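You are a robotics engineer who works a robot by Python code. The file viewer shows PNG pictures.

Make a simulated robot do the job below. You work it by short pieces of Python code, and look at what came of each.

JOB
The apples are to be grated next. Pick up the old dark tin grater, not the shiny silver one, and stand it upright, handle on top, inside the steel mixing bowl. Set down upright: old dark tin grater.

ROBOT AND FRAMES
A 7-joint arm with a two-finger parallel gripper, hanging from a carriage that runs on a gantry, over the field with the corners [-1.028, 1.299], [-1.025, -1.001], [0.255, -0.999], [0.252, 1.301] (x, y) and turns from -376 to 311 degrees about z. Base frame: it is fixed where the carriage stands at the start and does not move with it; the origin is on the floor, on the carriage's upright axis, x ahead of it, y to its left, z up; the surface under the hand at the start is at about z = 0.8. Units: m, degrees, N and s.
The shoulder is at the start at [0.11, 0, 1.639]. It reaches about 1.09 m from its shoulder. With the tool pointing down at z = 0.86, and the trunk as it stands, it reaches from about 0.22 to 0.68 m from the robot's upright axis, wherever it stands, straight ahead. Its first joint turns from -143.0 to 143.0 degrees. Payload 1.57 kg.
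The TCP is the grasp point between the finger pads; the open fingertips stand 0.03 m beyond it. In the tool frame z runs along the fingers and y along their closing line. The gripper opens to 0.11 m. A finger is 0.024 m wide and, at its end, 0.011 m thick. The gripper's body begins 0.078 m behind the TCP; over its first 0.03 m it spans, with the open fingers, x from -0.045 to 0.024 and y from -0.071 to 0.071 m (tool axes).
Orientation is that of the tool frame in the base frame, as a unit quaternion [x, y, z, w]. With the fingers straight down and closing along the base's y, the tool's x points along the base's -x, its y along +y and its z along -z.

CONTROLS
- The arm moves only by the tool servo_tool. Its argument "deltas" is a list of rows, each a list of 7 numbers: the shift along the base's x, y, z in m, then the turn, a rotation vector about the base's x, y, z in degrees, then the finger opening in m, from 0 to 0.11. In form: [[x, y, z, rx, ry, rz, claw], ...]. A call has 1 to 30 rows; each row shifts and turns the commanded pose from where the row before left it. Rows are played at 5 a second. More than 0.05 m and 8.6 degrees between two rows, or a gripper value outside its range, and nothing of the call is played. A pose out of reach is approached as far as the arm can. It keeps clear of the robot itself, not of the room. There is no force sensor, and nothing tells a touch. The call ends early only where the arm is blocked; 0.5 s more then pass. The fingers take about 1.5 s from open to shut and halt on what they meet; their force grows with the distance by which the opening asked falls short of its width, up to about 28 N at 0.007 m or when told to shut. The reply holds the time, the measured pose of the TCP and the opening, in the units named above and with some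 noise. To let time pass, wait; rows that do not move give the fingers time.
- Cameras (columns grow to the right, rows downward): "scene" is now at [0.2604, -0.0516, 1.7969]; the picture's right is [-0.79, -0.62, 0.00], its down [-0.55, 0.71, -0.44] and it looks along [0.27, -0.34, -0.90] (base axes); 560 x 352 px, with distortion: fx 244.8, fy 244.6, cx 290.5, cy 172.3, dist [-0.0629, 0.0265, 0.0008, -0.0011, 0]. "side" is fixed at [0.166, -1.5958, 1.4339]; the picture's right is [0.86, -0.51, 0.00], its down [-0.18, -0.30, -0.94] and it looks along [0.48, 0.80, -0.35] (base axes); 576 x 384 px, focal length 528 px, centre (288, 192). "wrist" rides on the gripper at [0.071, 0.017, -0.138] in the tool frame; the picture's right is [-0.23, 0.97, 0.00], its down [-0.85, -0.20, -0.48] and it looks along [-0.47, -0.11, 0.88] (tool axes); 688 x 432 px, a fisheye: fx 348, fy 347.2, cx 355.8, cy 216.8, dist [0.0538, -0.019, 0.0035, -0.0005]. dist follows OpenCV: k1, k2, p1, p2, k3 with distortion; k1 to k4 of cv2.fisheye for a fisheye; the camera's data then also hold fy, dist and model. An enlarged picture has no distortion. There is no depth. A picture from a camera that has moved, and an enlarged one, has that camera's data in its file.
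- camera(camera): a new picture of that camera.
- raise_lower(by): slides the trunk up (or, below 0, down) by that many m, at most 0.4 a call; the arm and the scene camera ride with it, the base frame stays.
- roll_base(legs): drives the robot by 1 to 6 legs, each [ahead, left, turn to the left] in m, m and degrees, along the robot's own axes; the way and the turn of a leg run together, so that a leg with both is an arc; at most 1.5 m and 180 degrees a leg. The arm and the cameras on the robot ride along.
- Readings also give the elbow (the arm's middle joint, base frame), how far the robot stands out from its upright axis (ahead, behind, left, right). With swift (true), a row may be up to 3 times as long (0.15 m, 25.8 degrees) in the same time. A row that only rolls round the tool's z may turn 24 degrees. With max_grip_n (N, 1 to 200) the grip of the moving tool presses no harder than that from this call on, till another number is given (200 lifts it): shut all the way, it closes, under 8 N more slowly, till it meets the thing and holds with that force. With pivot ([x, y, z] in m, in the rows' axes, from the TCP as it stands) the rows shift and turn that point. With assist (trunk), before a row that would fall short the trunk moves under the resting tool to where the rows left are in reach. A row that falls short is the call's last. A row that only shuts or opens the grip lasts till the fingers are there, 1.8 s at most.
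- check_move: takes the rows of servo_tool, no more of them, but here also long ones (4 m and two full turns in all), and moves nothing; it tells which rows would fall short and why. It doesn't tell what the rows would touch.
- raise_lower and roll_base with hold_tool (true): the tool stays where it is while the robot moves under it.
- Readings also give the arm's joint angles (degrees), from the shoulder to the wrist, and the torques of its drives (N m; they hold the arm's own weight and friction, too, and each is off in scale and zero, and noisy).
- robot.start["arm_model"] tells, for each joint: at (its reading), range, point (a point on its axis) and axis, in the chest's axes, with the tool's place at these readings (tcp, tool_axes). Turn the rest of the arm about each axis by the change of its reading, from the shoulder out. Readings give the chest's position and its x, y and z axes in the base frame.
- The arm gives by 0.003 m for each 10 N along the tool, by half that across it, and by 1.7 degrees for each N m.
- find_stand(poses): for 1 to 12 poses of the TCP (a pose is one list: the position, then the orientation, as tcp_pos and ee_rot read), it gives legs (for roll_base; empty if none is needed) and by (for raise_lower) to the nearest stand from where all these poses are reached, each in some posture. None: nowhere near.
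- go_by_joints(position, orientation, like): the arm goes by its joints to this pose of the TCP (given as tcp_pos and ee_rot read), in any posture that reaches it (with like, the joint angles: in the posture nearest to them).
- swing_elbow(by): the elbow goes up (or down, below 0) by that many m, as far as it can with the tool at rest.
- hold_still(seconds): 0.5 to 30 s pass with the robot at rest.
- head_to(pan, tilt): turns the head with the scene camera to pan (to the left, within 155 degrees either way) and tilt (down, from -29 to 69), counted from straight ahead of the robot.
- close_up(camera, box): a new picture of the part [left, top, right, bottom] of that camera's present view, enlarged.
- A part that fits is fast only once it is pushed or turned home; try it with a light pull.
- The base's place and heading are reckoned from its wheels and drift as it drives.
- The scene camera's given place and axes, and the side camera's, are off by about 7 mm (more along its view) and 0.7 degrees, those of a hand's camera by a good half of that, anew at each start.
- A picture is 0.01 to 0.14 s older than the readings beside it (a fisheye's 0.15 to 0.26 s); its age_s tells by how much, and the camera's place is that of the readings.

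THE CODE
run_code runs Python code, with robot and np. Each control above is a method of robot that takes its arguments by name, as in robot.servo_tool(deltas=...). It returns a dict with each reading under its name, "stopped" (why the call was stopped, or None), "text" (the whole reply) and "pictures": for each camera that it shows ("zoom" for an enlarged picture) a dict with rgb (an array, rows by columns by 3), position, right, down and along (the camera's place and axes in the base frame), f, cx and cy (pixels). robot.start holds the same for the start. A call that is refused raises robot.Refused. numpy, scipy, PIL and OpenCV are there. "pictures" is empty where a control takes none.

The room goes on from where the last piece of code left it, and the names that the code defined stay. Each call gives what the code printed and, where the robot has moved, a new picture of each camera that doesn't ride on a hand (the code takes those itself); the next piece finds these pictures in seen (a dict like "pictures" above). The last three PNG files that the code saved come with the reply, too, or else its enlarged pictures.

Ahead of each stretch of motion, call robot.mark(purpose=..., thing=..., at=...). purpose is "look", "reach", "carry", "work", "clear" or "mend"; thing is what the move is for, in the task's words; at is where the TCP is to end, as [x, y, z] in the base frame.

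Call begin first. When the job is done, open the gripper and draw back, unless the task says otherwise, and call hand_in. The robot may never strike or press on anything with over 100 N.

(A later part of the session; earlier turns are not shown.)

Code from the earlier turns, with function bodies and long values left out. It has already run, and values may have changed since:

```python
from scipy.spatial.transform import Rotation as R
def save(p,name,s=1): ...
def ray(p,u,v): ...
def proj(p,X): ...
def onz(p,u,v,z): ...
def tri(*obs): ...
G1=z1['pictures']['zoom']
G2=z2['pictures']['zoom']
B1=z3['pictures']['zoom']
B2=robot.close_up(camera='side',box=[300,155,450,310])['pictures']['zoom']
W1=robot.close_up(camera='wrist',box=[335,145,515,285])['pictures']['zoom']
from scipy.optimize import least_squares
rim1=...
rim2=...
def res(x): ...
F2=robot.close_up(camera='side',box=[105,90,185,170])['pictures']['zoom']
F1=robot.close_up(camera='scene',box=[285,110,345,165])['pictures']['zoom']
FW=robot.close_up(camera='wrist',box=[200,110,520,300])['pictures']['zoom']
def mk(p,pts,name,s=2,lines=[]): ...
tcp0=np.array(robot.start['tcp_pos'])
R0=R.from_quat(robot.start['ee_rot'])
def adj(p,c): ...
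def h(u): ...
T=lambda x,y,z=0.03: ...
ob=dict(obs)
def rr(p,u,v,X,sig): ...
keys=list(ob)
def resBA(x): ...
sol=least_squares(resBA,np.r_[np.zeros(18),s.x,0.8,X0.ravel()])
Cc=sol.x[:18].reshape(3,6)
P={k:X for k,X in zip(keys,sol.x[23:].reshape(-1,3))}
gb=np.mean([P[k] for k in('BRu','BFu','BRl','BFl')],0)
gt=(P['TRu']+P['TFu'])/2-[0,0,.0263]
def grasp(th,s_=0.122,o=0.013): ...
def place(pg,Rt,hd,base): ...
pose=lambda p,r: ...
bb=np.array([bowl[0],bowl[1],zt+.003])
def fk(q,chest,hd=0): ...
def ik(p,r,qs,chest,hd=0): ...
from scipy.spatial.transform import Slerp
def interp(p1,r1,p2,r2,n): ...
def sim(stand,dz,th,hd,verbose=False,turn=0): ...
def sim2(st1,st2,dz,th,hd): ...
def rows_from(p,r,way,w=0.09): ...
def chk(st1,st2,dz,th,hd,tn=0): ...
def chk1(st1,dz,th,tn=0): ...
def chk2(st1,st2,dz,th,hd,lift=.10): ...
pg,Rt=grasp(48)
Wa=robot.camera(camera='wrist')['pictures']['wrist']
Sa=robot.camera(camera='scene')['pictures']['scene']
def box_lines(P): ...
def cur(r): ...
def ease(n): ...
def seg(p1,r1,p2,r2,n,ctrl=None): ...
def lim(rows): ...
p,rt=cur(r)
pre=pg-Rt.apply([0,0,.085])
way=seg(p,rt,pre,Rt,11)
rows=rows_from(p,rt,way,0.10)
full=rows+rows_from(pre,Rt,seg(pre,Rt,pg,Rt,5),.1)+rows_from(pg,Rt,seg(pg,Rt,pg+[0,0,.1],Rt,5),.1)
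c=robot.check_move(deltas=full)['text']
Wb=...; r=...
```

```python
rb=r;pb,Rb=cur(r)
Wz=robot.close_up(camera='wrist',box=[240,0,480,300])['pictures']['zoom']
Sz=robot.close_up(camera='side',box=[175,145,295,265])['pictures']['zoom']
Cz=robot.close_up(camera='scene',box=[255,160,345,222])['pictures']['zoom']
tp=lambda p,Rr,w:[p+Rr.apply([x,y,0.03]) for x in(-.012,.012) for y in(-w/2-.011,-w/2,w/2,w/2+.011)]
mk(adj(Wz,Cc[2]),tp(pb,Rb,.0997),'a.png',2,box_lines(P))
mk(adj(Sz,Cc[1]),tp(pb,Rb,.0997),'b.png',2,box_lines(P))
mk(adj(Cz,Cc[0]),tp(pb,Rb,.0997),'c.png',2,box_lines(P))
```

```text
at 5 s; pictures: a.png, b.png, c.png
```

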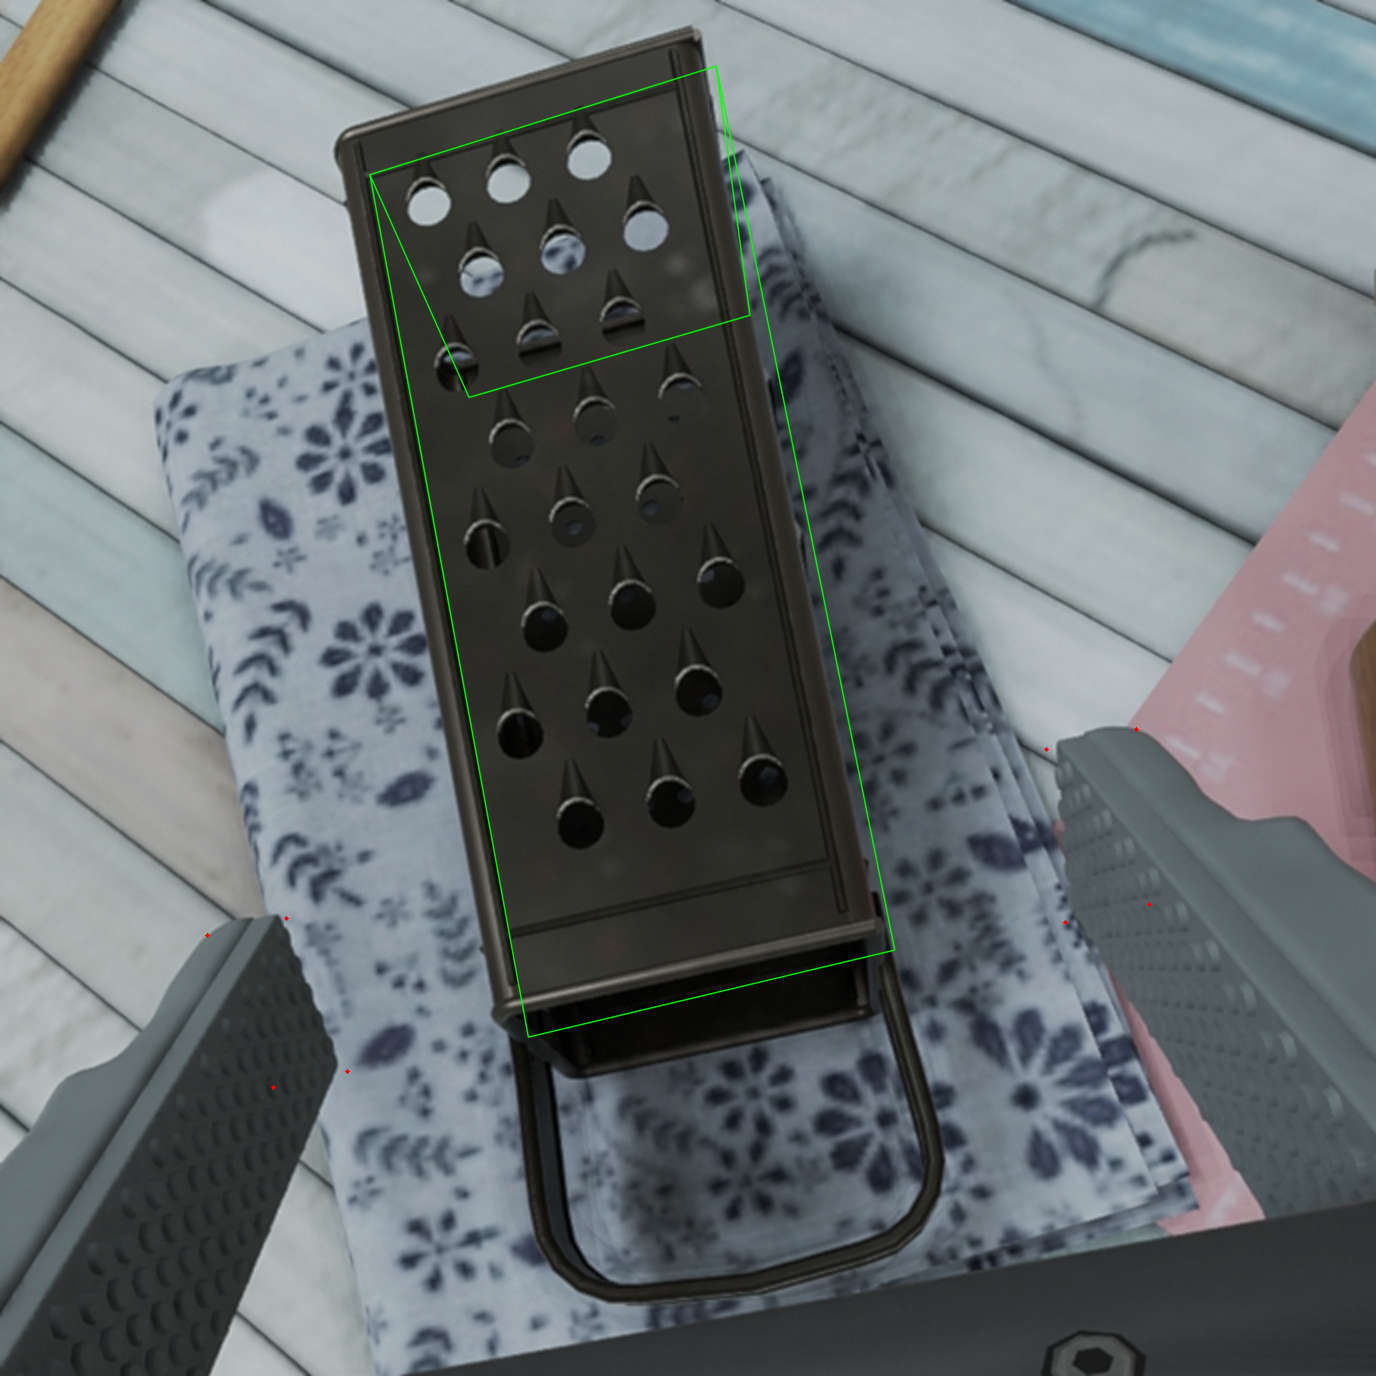

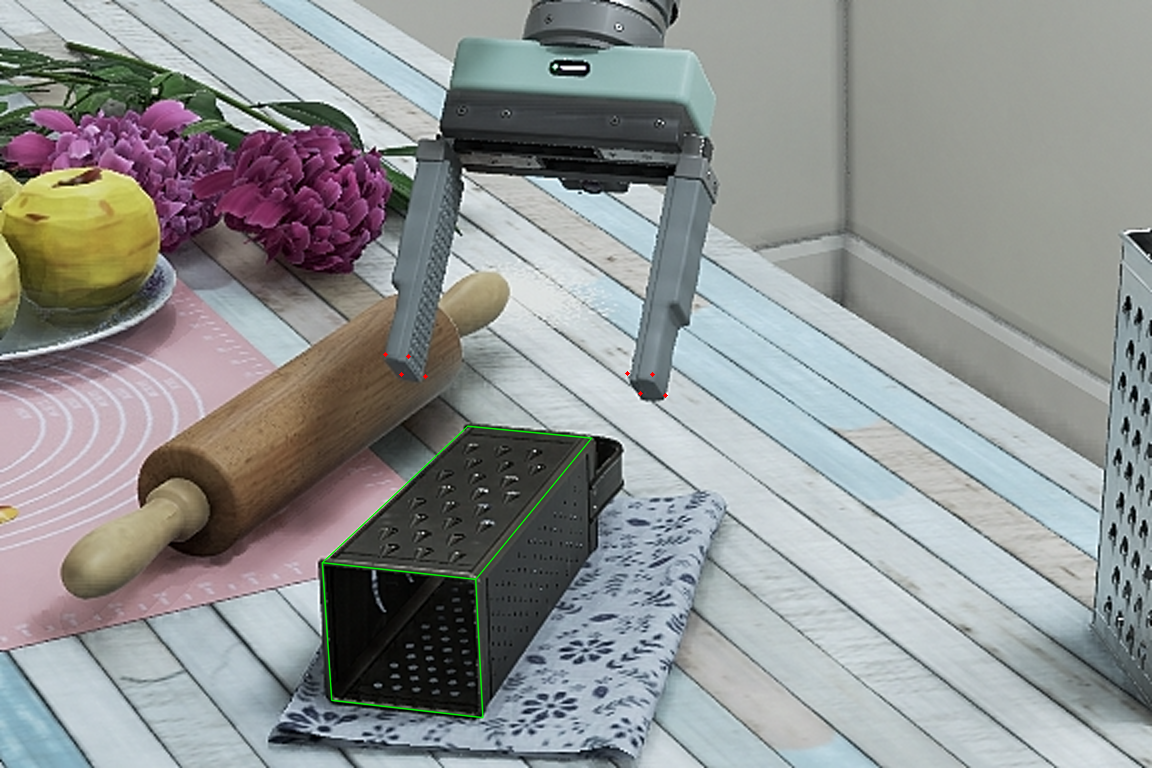

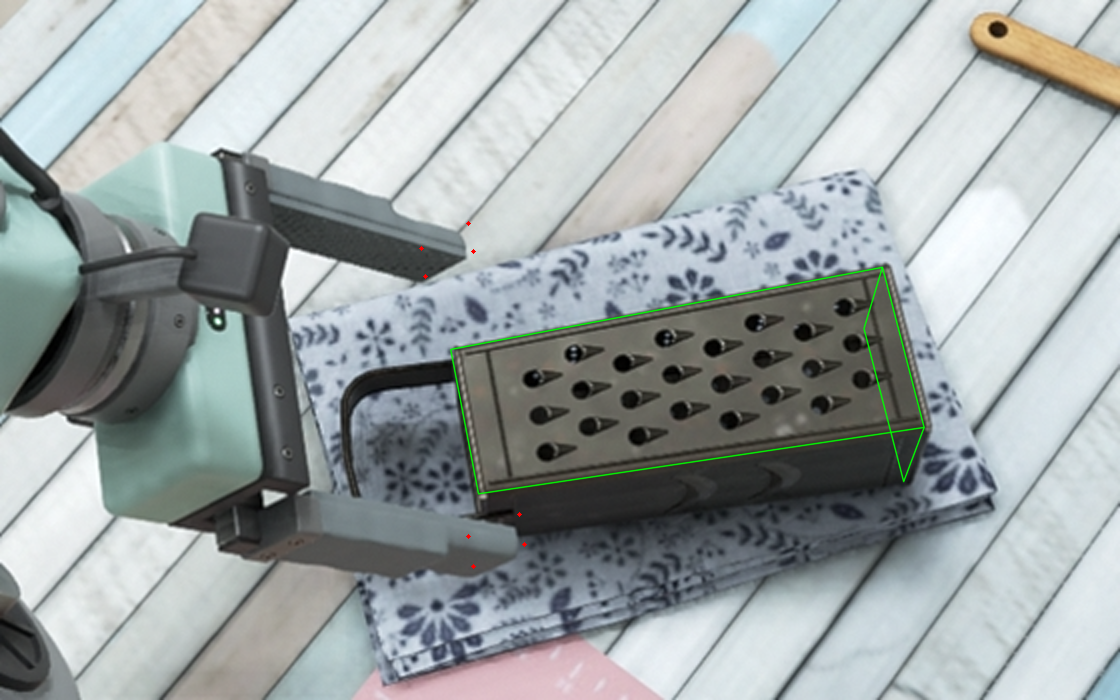

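```python
# image -> (camera index, stand, tool state)
info={id(G1):(0,0,None),id(B1):(0,0,None),id(F1):(0,0,None),id(G2):(1,None,None),id(B2):(1,None,None),id(F2):(1,None,None),
id(W1):(2,0,0),id(FW):(2,0,0),id(Wa):(2,1,1),id(Wb):(2,1,2),id(Wz):(2,1,2),id(Sz):(1,None,None),id(Cz):(0,1,None)}
states=[(tcp0,R0,0),(np.array([0.6965,-0.4647,1.1356]),R.from_quat([0,1,0,-.001]),1),(pb,Rb,1)]
w0=.055+.0008;w2=.04985+.0008
kn=[(F2,443,543,0,(.012,w0,.03)),(F2,547,530,0,(-.012,w0,.03)),(F2,597,669,0,(.012,-.066,.03)),(F2,703,655,0,(-.012,-.066,.03)),
(F1,433,571,0,(-.012,.066,.03)),(F1,505,618,0,(.012,.066,.03)),
(FW,1090,455,0,(.012,w0,.03)),(FW,1103,622,0,(-.012,w0,.03)),(FW,250,642,0,(.012,-w0,.03)),(FW,312,790,0,(-.012,-w0,.03)),
(Wz,1057,741,2,(.012,w2,.03)),(Wz,279,914,2,(.012,-w2,.03)),(Wz,337,1066,2,(-.012,-w2,.03)),
(Sz,404,368,2,(0,.0555,.03)),(Sz,648,389,2,(0,-.0555,.03)),(Cz,467,256,2,(.012,-w2,.03)),(Cz,420,281,2,(-.012,-w2,.03))]
ob2={k:list(v) for k,v in ob.items()}
for k,p_,u,v in[('BRu',Wz,697,32),('BFu',Wz,340,138),('TRu',Wz,878,922),('TFu',Wz,497,1010),('BRu',Cz,929,427),('BFu',Cz,889,266),('TRu',Cz,483,495),('TFu',Cz,456,349),('hole',Cz,997,29),('TRu',Wa,953,150),('TFu',Wa,908,224),('BFu',Wa,677,92),('hole',Wa,487,191),('hole',Wb,390,84),('s3',Wb,222,512),('s4',Wb,178,382),('cBR',Cz,996,510)]:
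    ob2[k].append((p_,u,v))
standc=[np.zeros(3),np.array([.24,0,0])]
def xf(p,Rr,c,t):
    q=dict(p);q['position']=c+Rr.apply(p['position']-c)+t
    for k in('right','down','along'):q[k]=Rr.apply(p[k])
    return q
def unpack(x):
    ns=len(standc)-1;nt=len(states);i=18
    C=x[:18].reshape(3,6);bw=x[18:22];zt=x[22];i=23
    O=np.vstack([np.zeros(3),x[i:i+3*ns].reshape(-1,3)]);i+=3*ns
    Tn=x[i:i+6*nt].reshape(-1,6);i+=6*nt
    return C,bw,zt,O,Tn,x[i:].reshape(-1,3)
def cam(p,C,O,Tn):
    c,s_,t=info[id(p)];q=adj(p,C[c])
    if t is not None:q=xf(q,R.from_rotvec(Tn[t,3:]),states[t][0],Tn[t,:3])
    if s_:q=xf(q,R.from_euler('z',O[s_,2]),standc[s_],np.r_[O[s_,:2],0])
    return q
def toolpose(t,O,Tn):
    p,Rr,s_=states[t];p=p+Tn[t,:3];Rr=R.from_rotvec(Tn[t,3:])*Rr
    Z=R.from_euler('z',O[s_,2]);return standc[s_]+Z.apply(p-standc[s_])+np.r_[O[s_,:2],0],Z*Rr
rims=[(B1,rim1),(B2,rim2)]
def res2(x):
    C,bw,zt,O,Tn,X=unpack(x);out=[];cache={}
    def A(p):
        if id(p) not in cache:cache[id(p)]=cam(p,C,O,Tn)
        return cache[id(p)]
    for i,sg in enumerate((1,1,.6)):
        out+=list(C[i,:3]/(np.array([.004,.004,.007])*sg))+list(C[i,3:]/np.radians(.5*sg))
    out+=list((O[1:]/[.004,.004,np.radians(.3)]).ravel())+list((Tn/np.r_[[.0007]*3,[np.radians(.15)]*3]).ravel())
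    TP=[toolpose(t,O,Tn) for t in range(len(states))]
    for p,u,v,t,l in kn: out+=list(rr(A(p),u,v,TP[t][0]+TP[t][1].apply(l),.001))
    for k,Xk in zip(keys,X):
        for p,u,v in ob2[k]: out+=list(rr(A(p),u,v,Xk,.0008))
    for p,pts_ in rims:
        for u,v in pts_:
            Y=onz(A(p),h(u),h(v),bw[2]); out.append((np.linalg.norm(Y[:2]-bw[:2])-bw[3])/.0012)
    for k in('s3','s4','cBR','cBF'): out.append((X[keys.index(k),2]-zt)/.002)
    return np.array(out)
sol2=least_squares(res2,np.r_[sol.x[:23],np.zeros(3+18),sol.x[23:]])
C2,bw2,zt2,O2,Tn2,X2=unpack(sol2.x)
print(C2[:,:3],np.degrees(C2[:,3:]),bw2,zt2,O2,Tn2[:,:3],np.degrees(Tn2[:,3:]),np.sqrt(np.mean(sol2.fun**2)),np.abs(sol2.fun).max(),sep='\n')
P2=dict(zip(keys,X2))
# grater corners in the frame of the present readings
pt,Rtrue=toolpose(2,O2,Tn2)
toRead=lambda X:pb+Rb.apply(Rtrue.inv().apply(X-pt))
for k in keys[:6]:print(k,P2[k],toRead(P2[k]),toRead(P2[k])-P[k])
```

```text
[[ 0.0038  0.0033  0.0109]
 [-0.0016 -0.0038  0.0086]
 [ 0.0002 -0.0036  0.0023]]
[[ 0.2932 -0.2014 -0.0113]
 [-0.2305 -0.3911  0.0878]
 [ 0.1155  0.3661 -0.1075]]
[ 0.8739 -0.7831  0.8973  0.1193]
0.8005180555581854
[[ 0.      0.      0.    ]
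 [-0.0011  0.001   0.0008]]
[[-0.0001 -0.0002  0.    ]
 [ 0.0004 -0.0011  0.0006]
 [-0.0002  0.0013 -0.0006]]
[[-0.1372  0.1563 -0.0885]
 [-0.2113 -0.1045  0.142 ]
 [ 0.2754  0.1445 -0.1839]]
0.6205268543642934
2.8765842227504272
BRu [ 0.5759 -0.4262  0.8655] [ 0.5773 -0.4294  0.8663] [ 0.001  -0.0032  0.0035]
BFu [ 0.6228 -0.4687  0.8647] [ 0.6243 -0.4717  0.8658] [ 0.0008 -0.0022  0.0044]
TRu [ 0.687  -0.3116  0.8575] [ 0.6882 -0.3145  0.858 ] [-0.0006 -0.0042  0.0034]
TFu [ 0.7288 -0.3488  0.8572] [ 0.73   -0.3516  0.858 ] [-0.0011 -0.0033  0.0046]
BRl [ 0.5751 -0.4277  0.8057] [ 0.5767 -0.4311  0.8065] [ 0.0012 -0.0037  0.0043]
BFl [ 0.622  -0.4701  0.8045] [ 0.6237 -0.4734  0.8056] [ 0.0011 -0.0029  0.0047]
at 5 s; pictures: none, as the robot has not moved
```

```python
Pr={k:toRead(P2[k]) for k in keys[:6]}
gb=np.mean([Pr[k] for k in('BRu','BFu','BRl','BFl')],0)
gt=(Pr['TRu']+Pr['TFu'])/2-[0,0,.026]
a=(gt-gb);L=np.linalg.norm(a);a/=L
wv=np.cross([0,0,1],a);wv/=np.linalg.norm(wv);up=np.cross(a,wv)
Rg=R.from_matrix(np.stack([up,-wv,a],1))
Rpre=Rt
pg,Rt=grasp(48,0.121,0.011);print(gb,gt,L,a,pg,np.degrees((Rt*Rpre.inv()).as_rotvec()))
print('lowest fingertip z',min(q[2] for q in tp(pg,Rt,.06)))
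robot.mark(purpose='reach',thing='old dark tin grater',at=[float(v) for v in pg])
rows=rows_from(pre,Rpre,seg(pre,Rpre,pg,Rt,6),.1)
for i,w in enumerate([.1,.097,.094,.09,.086,.082]):rows[i][6]=w
rows.append([0,0,0,0,0,0,0.0])
c=robot.check_move(deltas=rows)['text'];print(lim(rows),c)
if c.startswith('every'):
    r=robot.servo_tool(deltas=rows);print(r['text'])
    Wc=robot.camera(camera='wrist')['pictures']['wrist'];save(Wc,'a.png',2)
    Sc=robot.close_up(camera='side',box=[175,160,295,270])['pictures']['zoom'];save(Sc,'b.png',2)
```

```text
[ 0.6005 -0.4514  0.836 ] [ 0.7091 -0.333   0.832 ] 0.16067189024504136 [ 0.6758  0.7367 -0.0253] [ 0.6825 -0.3621  0.844 ] [-0.0023  0.0021  0.3105]
lowest fingertip z 0.8139445279879292
(7, np.float64(0.0174), np.float64(0.06)) every row is in reach
time_s: 7.4
tcp_pos: [0.6826, -0.3619, 0.8429]
ee_rot: [-0.371, 0.852, -0.15, -0.337]
width: 0.0627
joint angles: [11.5, 16.2, 5.9, 1.2, -33.6, -24.9, -53.7]
joint torques: [0.09, 14.35, 1.64, 2.64, -1.11, -0.81, 0.07]
elbow: [0.6766, -0.1292, 1.1869]
joints allow a turn about the tool's z of: [220.0, -120.0]
trunk travel left (down, up): [-0.492, 0.103]
robot x, y, heading: [0.243, -0.003, -0.3]
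stands out: [0.609, 0.14, 0.1, 0.41]
chest position: [0.2404, -0.0008, 1.554]
chest axes: [[1.0, -0.0035, 0.0], [0.0035, 1.0, 0.0], [0.0, 0.0, 1.0]]
head pan, tilt: [-51.9, 64.0]
at 7 s; pictures: scene, side, a.png, b.png
```

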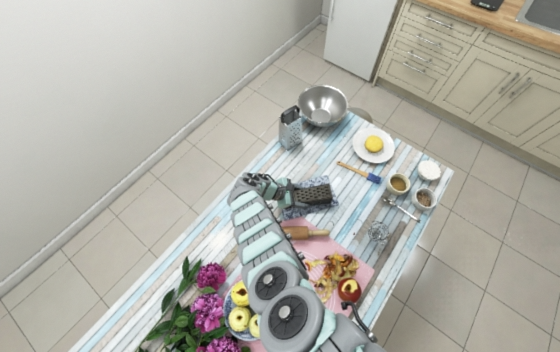

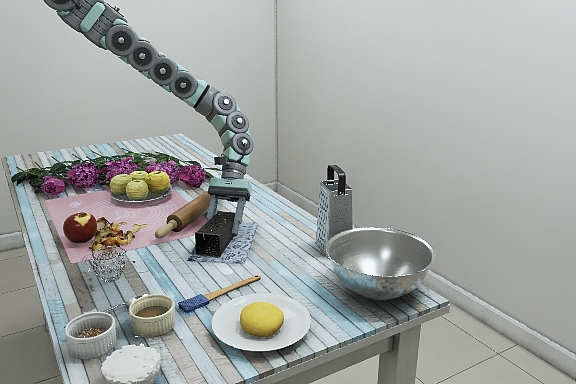

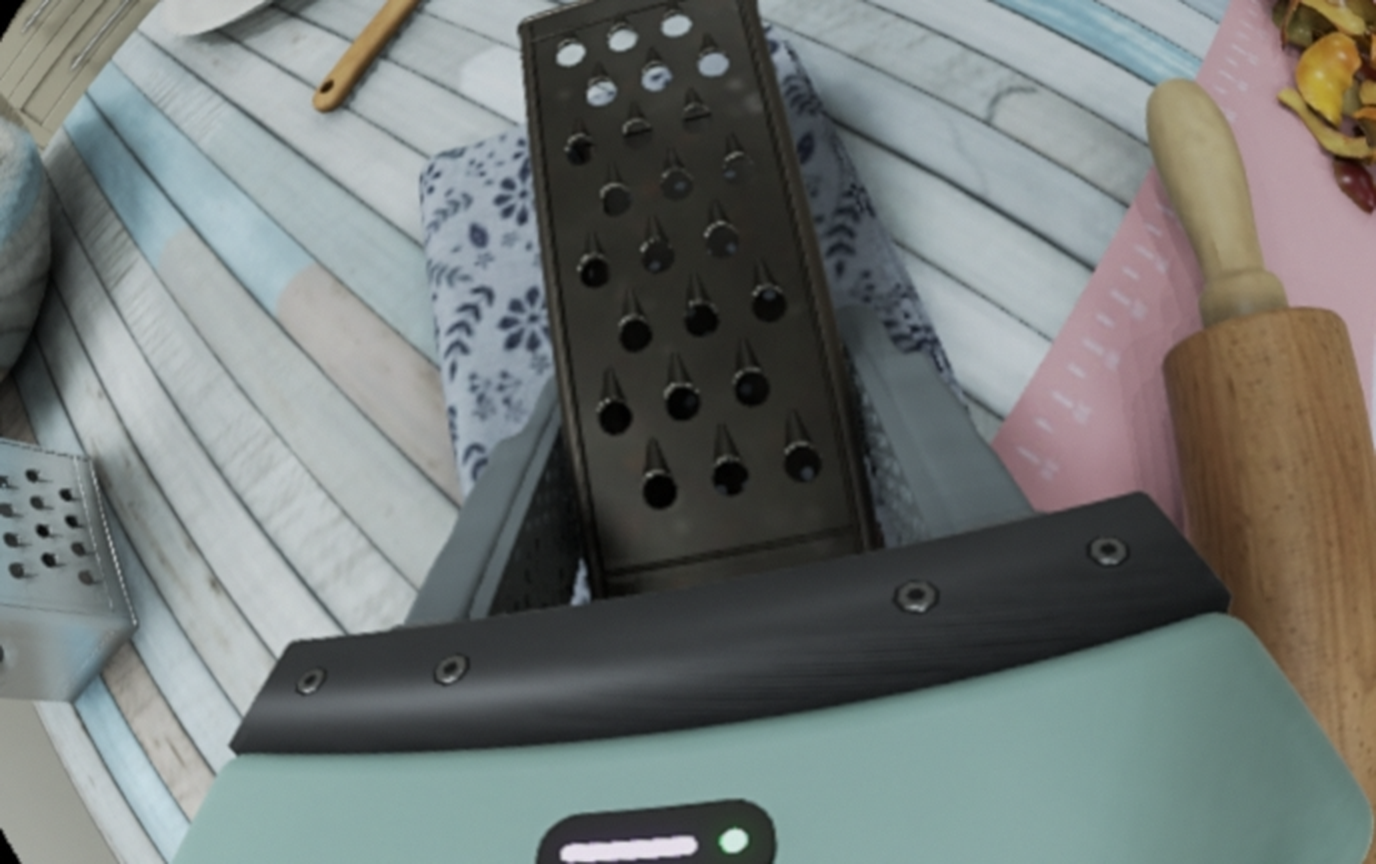

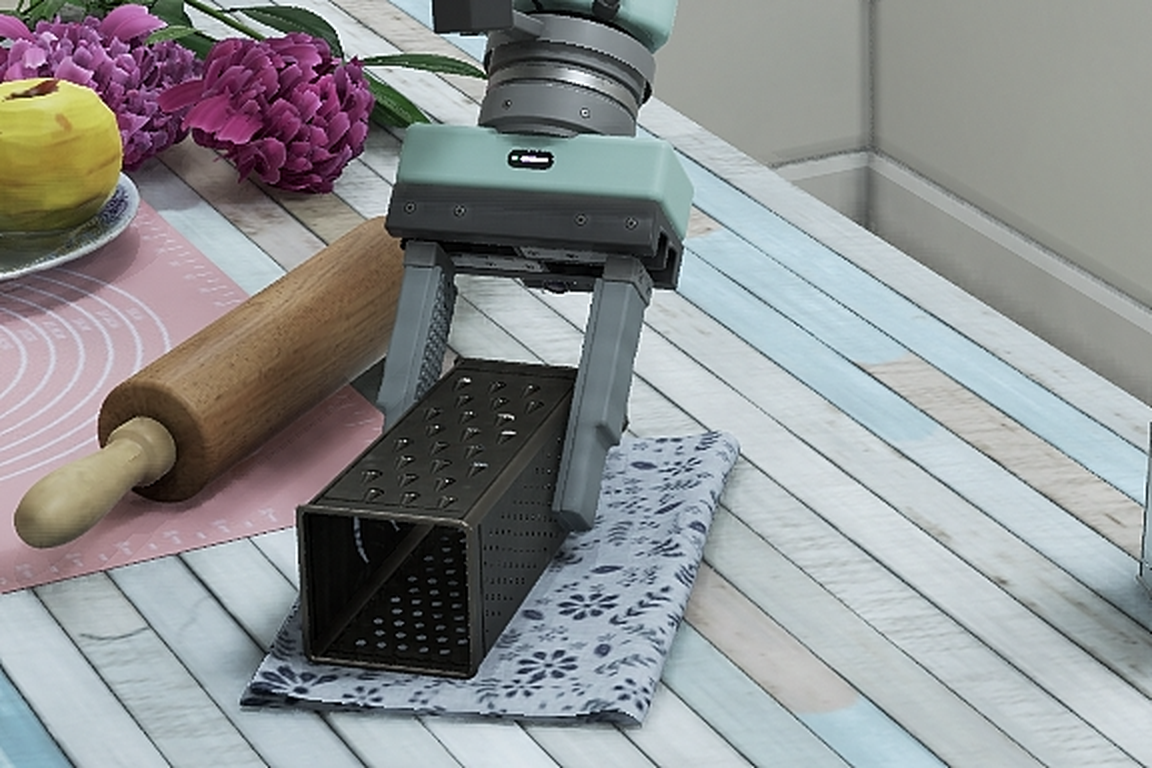

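```python
r2=robot.camera(camera='wrist');print(r2['text'])
Wc=r2['pictures']['wrist']
Wcz=robot.close_up(camera='wrist',box=[220,0,480,310])['pictures']['zoom'];save(Wcz,'a.png',2)
bb=np.array([bw2[0],bw2[1],zt2+.003])
for st2 in[(.24,-.45),(.24,-.40),(.2,-.45)]:
  for hd in(-15,0,15):
    pp,Rp=place(pg,Rt,hd,bb);sh=np.array([st2[0]-.24,st2[1],0])
    lift=pg+[0,0,.11]
    way=[(lift,Rt),(pp-sh+[-.05,0,.125],Rp),(pp-sh+[0,0,.115],Rp),(pp-sh,Rp),(pp-sh-Rp.apply([0,0,.13]),Rp)]
    print(st2,hd,robot.check_move(deltas=rows_from(pg,Rt,way,0))['text'][:150])
```

```text
taken
(0.24, -0.45) -15 every row is in reach
(0.24, -0.45) 0 every row is in reach
(0.24, -0.45) 15 every row is in reach
(0.24, -0.4) -15 every row is in reach
(0.24, -0.4) 0 every row is in reach
(0.24, -0.4) 15 every row is in reach
(0.2, -0.45) -15 every row is in reach
(0.2, -0.45) 0 every row is in reach
(0.2, -0.45) 15 every row is in reach
at 7 s; pictures: scene, side, a.png
```

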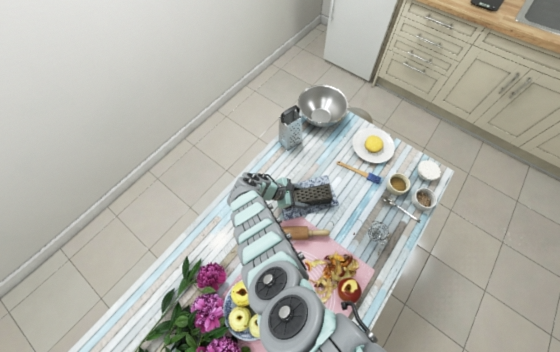

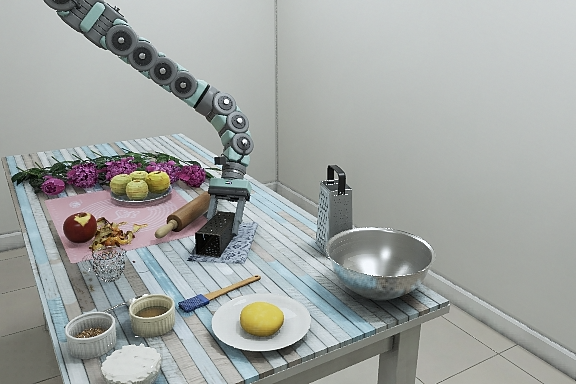

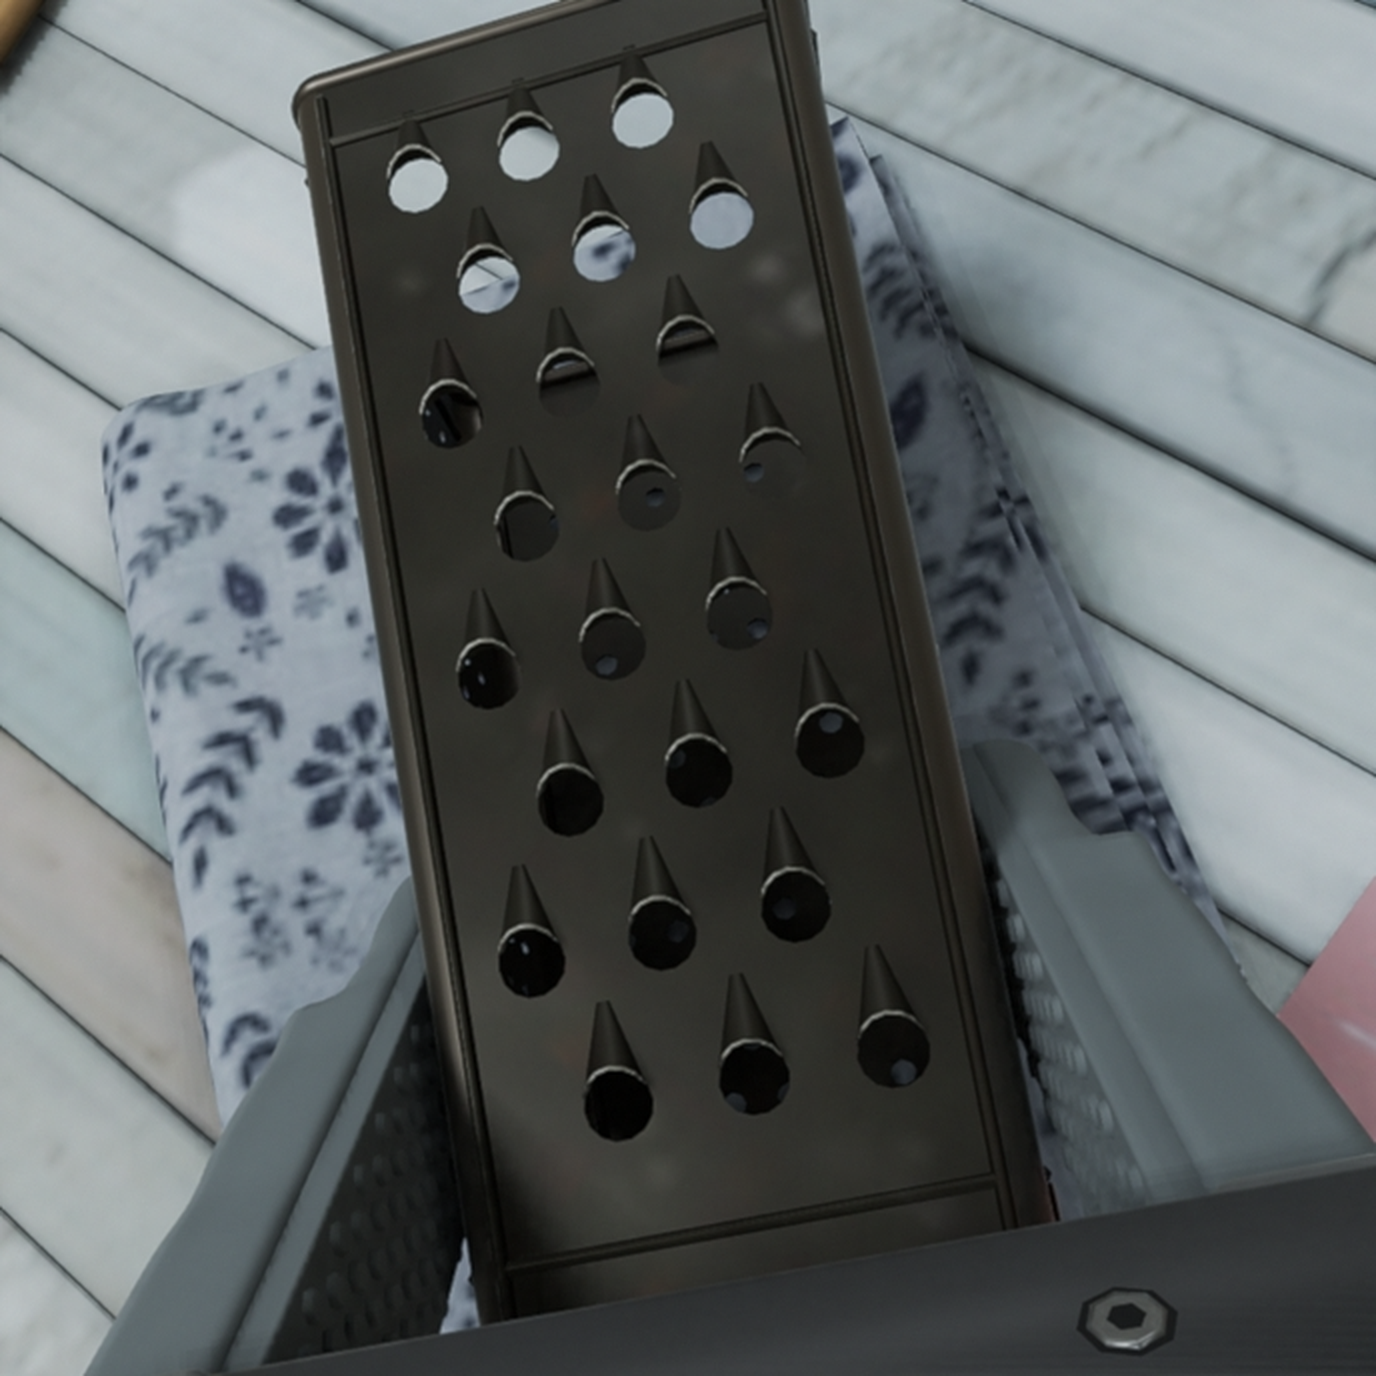

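```python
pp,Rp=place(pg,Rt,0,bb)
robot.mark(purpose='carry',thing='old dark tin grater',at=[float(v) for v in pp])
lift=pg+[0,0,.11]
rows=[[0,0,0,0,0,0,0.0]]+rows_from(pg,Rt,seg(pg,Rt,lift,Rt,7),0.0)
print(lim(rows))
r=robot.servo_tool(deltas=rows);print(r['text'])
Wdz=robot.close_up(camera='wrist',box=[220,0,480,310])['pictures']['zoom'];save(Wdz,'a.png',2)
Sd=robot.close_up(camera='side',box=[175,130,305,270])['pictures']['zoom'];save(Sd,'b.png',2)
```

```text
(8, np.float64(0.0196), np.float64(0.0))
time_s: 9.5
tcp_pos: [0.6831, -0.3607, 0.954]
ee_rot: [-0.372, 0.851, -0.15, -0.338]
width: 0.0627
joint angles: [-9.4, 27.2, 22.0, -12.3, -48.7, -17.9, -45.4]
joint torques: [-1.04, 14.23, -0.3, 4.06, -1.01, -1.08, 0.06]
elbow: [0.7453, -0.1307, 1.3383]
joints allow a turn about the tool's z of: [240.0, -140.0]
trunk travel left (down, up): [-0.492, 0.103]
robot x, y, heading: [0.243, -0.003, -0.3]
stands out: [0.62, 0.14, 0.1, 0.41]
chest position: [0.2393, 0.0007, 1.5548]
chest axes: [[1.0, -0.0035, -0.0001], [0.0035, 1.0, 0.0], [0.0001, 0.0, 1.0]]
head pan, tilt: [-51.9, 64.0]
at 9 s; pictures: scene, side, a.png, b.png
```

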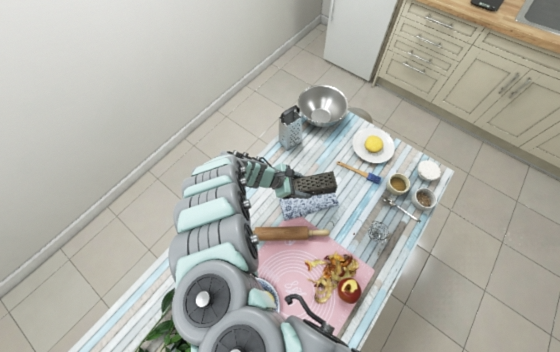

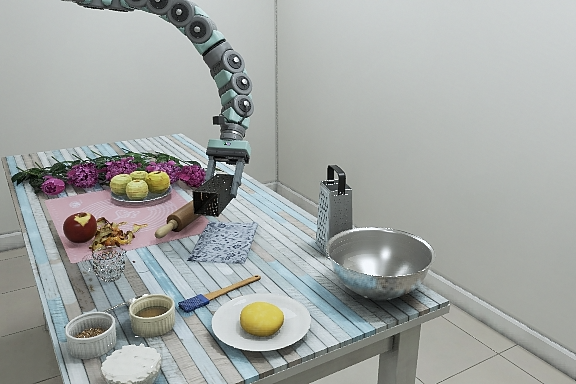

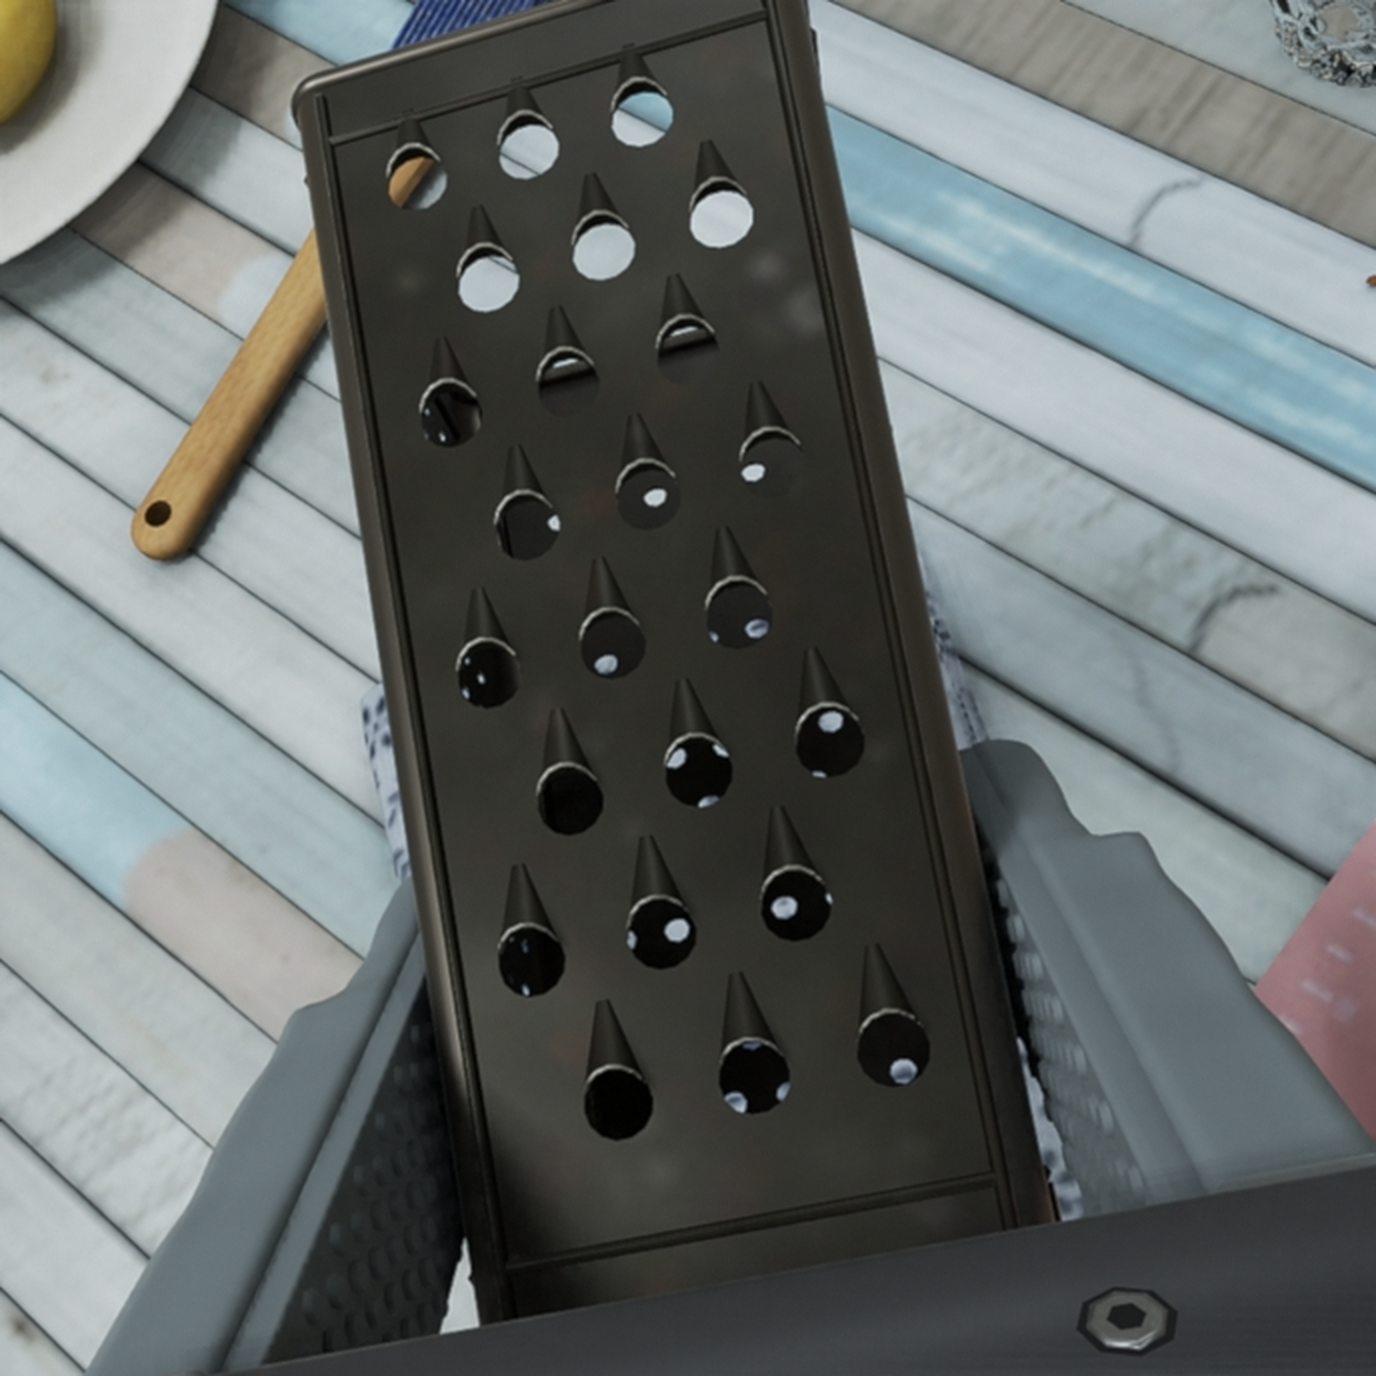

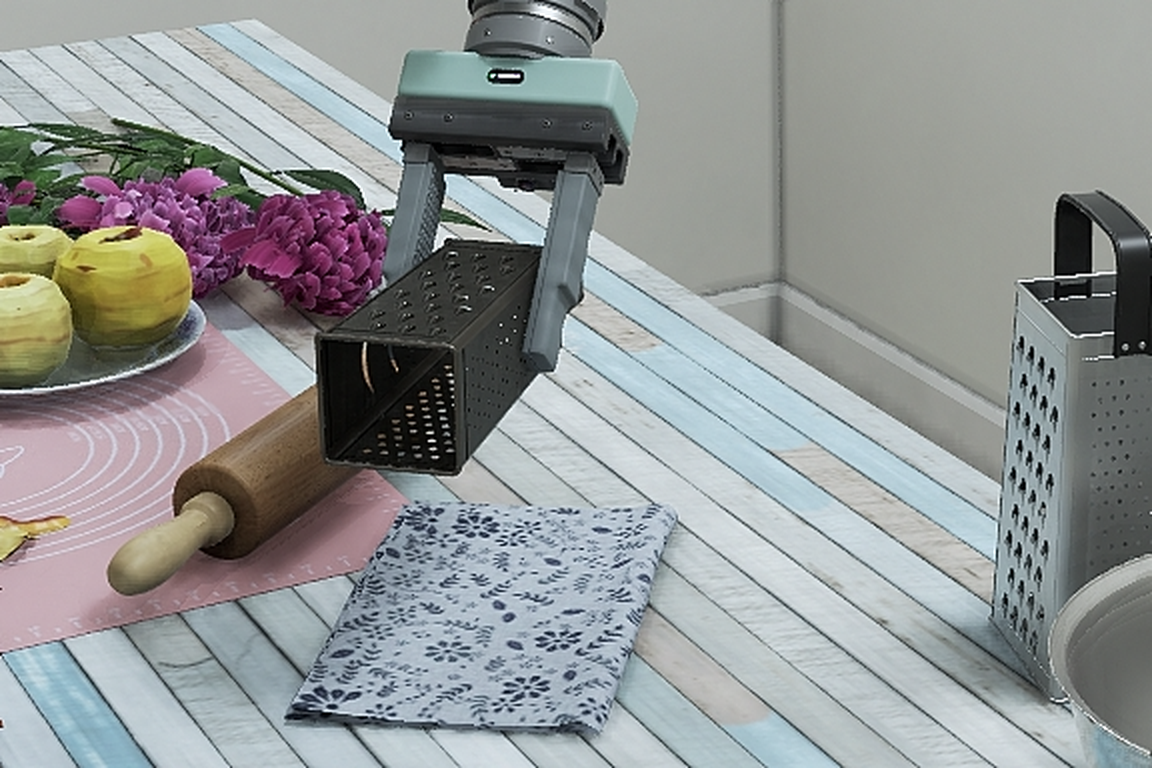

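```python
# grater points in the tool frame
gl=np.array([[x*w,y*w2_,z] for z,w,w2_ in[(0,.031,.033),(.081,.029,.031),(.162,.027,.029),(.21,.01,.029)] for x in(-1,0,1) for y in(-1,0,1)])
g_tool=Rt.inv().apply(gb+Rg.apply(gl)-pg)
hand=np.array([[x,y,z] for x in(-.045,.024) for y in(-.071,0,.071) for z in(-.078,-.12)]+[[.071+dx,.017+dy,-.138+dz] for dx in(-.02,.025) for dy in(-.02,.02) for dz in(-.03,.012)])
def clear(way):
    out=[]
    for p_,r_ in way:
        X=p_+r_.apply(np.vstack([g_tool,hand]))
        rad=np.linalg.norm(X[:,:2]-bw2[:2],axis=1)
        drim=np.hypot(rad-bw2[3],X[:,2]-bw2[2]).min()
        ds=np.hypot(np.maximum(np.linalg.norm(X[:,:2]-[.903,-.568],axis=1)-.058,0),np.maximum(X[:,2]-1.03,0)).min()
        out.append((drim,ds,X[:,2].min()))
    return np.array(out)
sh=np.array([-.025,-.43,0])
def turnpath(p1,r1,p2,r2,n=16):
    return seg(p1,r1,p2,r2,n,ctrl=np.array([p1[0]+.45*(p2[0]-p1[0]),(p1[1]+p2[1])/2,p2[2]+.025]))
over=pp+[0,0,.125]
wayT=turnpath(lift+sh,Rt,over,Rp)
print(clear(wayT));print(clear([(lift+sh*t,Rt) for t in np.linspace(0,1,12)]).min(0))
w2=wayT+seg(over,Rp,pp,Rp,5)+seg(pp,Rp,pp-Rp.apply([0,0,.13]),Rp,5)
rows=rows_from(lift+sh,Rt,w2,0.0);c=robot.check_move(deltas=rows)['text'];print(lim(rows),c)
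if c.startswith('every'):
    r=robot.roll_base(legs=[[-.025,-.43,0]]);print(r['text'])
    We=robot.camera(camera='wrist')['pictures']['wrist'];save(We,'a.png',2)
```

```text
[[0.0492 0.1576 0.9163]
 [0.052  0.1559 0.9175]
 [0.0621 0.1574 0.9185]
 [0.0776 0.1519 0.9191]
 [0.08   0.1417 0.9195]
 [0.0797 0.1333 0.9195]
 [0.0791 0.1297 0.9195]
 [0.0575 0.1309 0.9196]
 [0.0353 0.1355 0.9199]
 [0.0235 0.1337 0.9205]
 [0.0373 0.1328 0.9214]
 [0.0446 0.1338 0.9227]
 [0.0489 0.1335 0.9242]
 [0.0593 0.1291 0.9258]
 [0.0705 0.1269 0.9273]
 [0.0804 0.1241 0.9285]]
[0.0394 0.0463 0.915 ]
(26, np.float64(0.0322), np.float64(7.83)) every row is in reach
time_s: 12.2
tcp_pos: [0.6637, -0.7849, 0.9542]
ee_rot: [-0.377, 0.849, -0.152, -0.337]
width: 0.0627
joint angles: [-9.5, 27.2, 21.9, -12.3, -48.7, -17.8, -45.4]
joint torques: [-0.72, 13.39, 0.37, 3.51, -1.07, -1.09, 0.13]
elbow: [0.7203, -0.5494, 1.3369]
trunk travel left (down, up): [-0.493, 0.102]
robot x, y, heading: [0.2133, -0.4315, 0.6]
stands out: [0.62, 0.14, 0.1, 0.409]
chest position: [0.2156, -0.4309, 1.5552]
chest axes: [[1.0, 0.0097, -0.0001], [-0.0097, 1.0, 0.0001], [0.0001, -0.0001, 1.0]]
head pan, tilt: [-51.9, 64.0]
at 12 s; pictures: scene, side, a.png
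```

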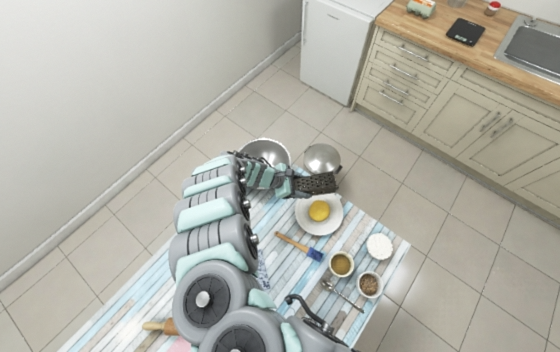

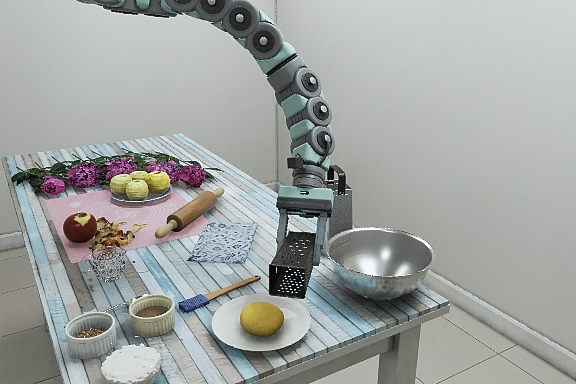

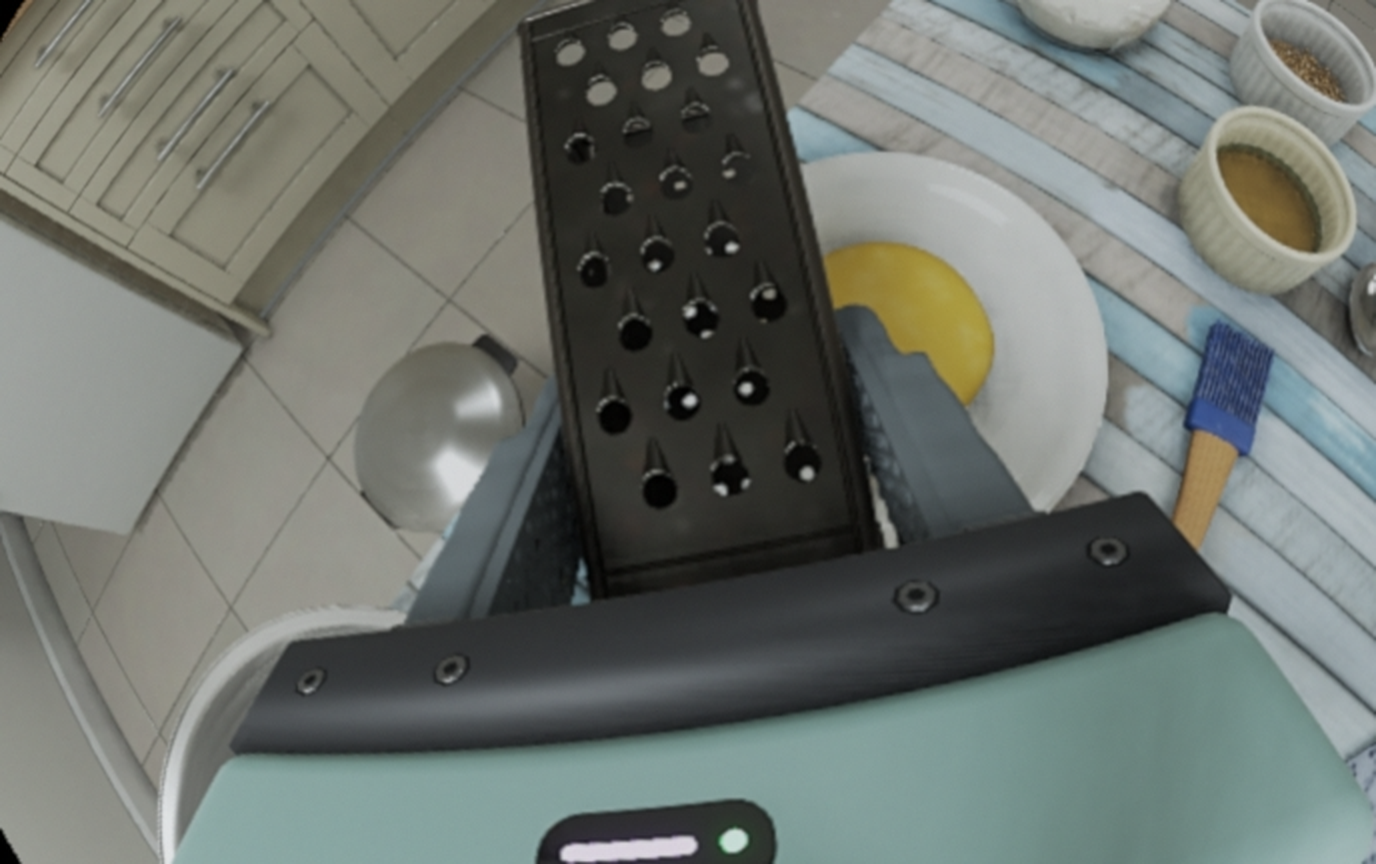

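```python
re_=r;pe,Re=cur(r)
over=pp+[0,0,.13];hov=pp+[0,0,.07]
wayT=seg(pe,Re,over+[-.012,0,0],Rp,16,ctrl=np.array([pe[0]+.07,pe[1],over[2]+.035]))
wayT+=seg(over+[-.012,0,0],Rp,hov,Rp,5,ctrl=over+[0,0,-.005])
print(clear(wayT).T)
rows=rows_from(pe,Re,wayT,0.0)
rest=rows_from(hov,Rp,seg(hov,Rp,pp,Rp,4)+seg(pp,Rp,pp-Rp.apply([0,0,.13]),Rp,5),0.)
c=robot.check_move(deltas=rows+rest)['text'];print(lim(rows),c)
if c.startswith('every'):
    robot.mark(purpose='carry',thing='old dark tin grater',at=[float(v) for v in pp])
    r=robot.servo_tool(deltas=rows);print(r['text'],hov,Rp.as_quat())
    Wf=robot.camera(camera='wrist')['pictures']['wrist'];save(Wf,'a.png',2)
```

```text
[[0.0467 0.0531 0.066  0.0834 0.0866 0.0883 0.0896 0.0691 0.0483 0.0331
  0.039  0.0475 0.0498 0.0564 0.0655 0.0745 0.0756 0.0752 0.0736 0.0743
  0.0778]
 [0.1498 0.15   0.154  0.1498 0.1412 0.1349 0.1335 0.1365 0.1417 0.1388
  0.1381 0.1387 0.136  0.1308 0.1279 0.1244 0.1243 0.1242 0.1241 0.1209
  0.1131]
 [0.9173 0.9198 0.9221 0.9242 0.9257 0.9269 0.9277 0.9283 0.9288 0.9294
  0.93   0.9307 0.9315 0.9323 0.933  0.9335 0.9308 0.9227 0.9078 0.8891
  0.8735]]
(21, np.float64(0.0188), np.float64(7.84)) every row is in reach
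time_s: 19.8
tcp_pos: [0.864, -0.7841, 0.9933]
ee_rot: [-0.001, 0.915, -0.002, 0.403]
width: 0.0627
joint angles: [28.0, 7.5, 16.3, 17.7, 61.6, -19.7, -45.1]
joint torques: [-0.79, 16.73, 2.53, 6.78, 1.33, 1.52, 0.05]
elbow: [0.4796, -0.6662, 1.1824]
joints allow a turn about the tool's z of: [220.0, -120.0]
trunk travel left (down, up): [-0.493, 0.102]
robot x, y, heading: [0.2133, -0.432, 0.6]
stands out: [0.675, 0.14, 0.103, 0.424]
chest position: [0.2161, -0.4314, 1.5565]
chest axes: [[1.0, 0.0096, -0.0001], [-0.0096, 1.0, 0.0], [0.0001, 0.0, 1.0]]
head pan, tilt: [-51.9, 64.0] [ 0.8629 -0.7831  0.9945] [ 0.      0.9135 -0.      0.4067]
at 20 s; pictures: scene, side, a.png
```

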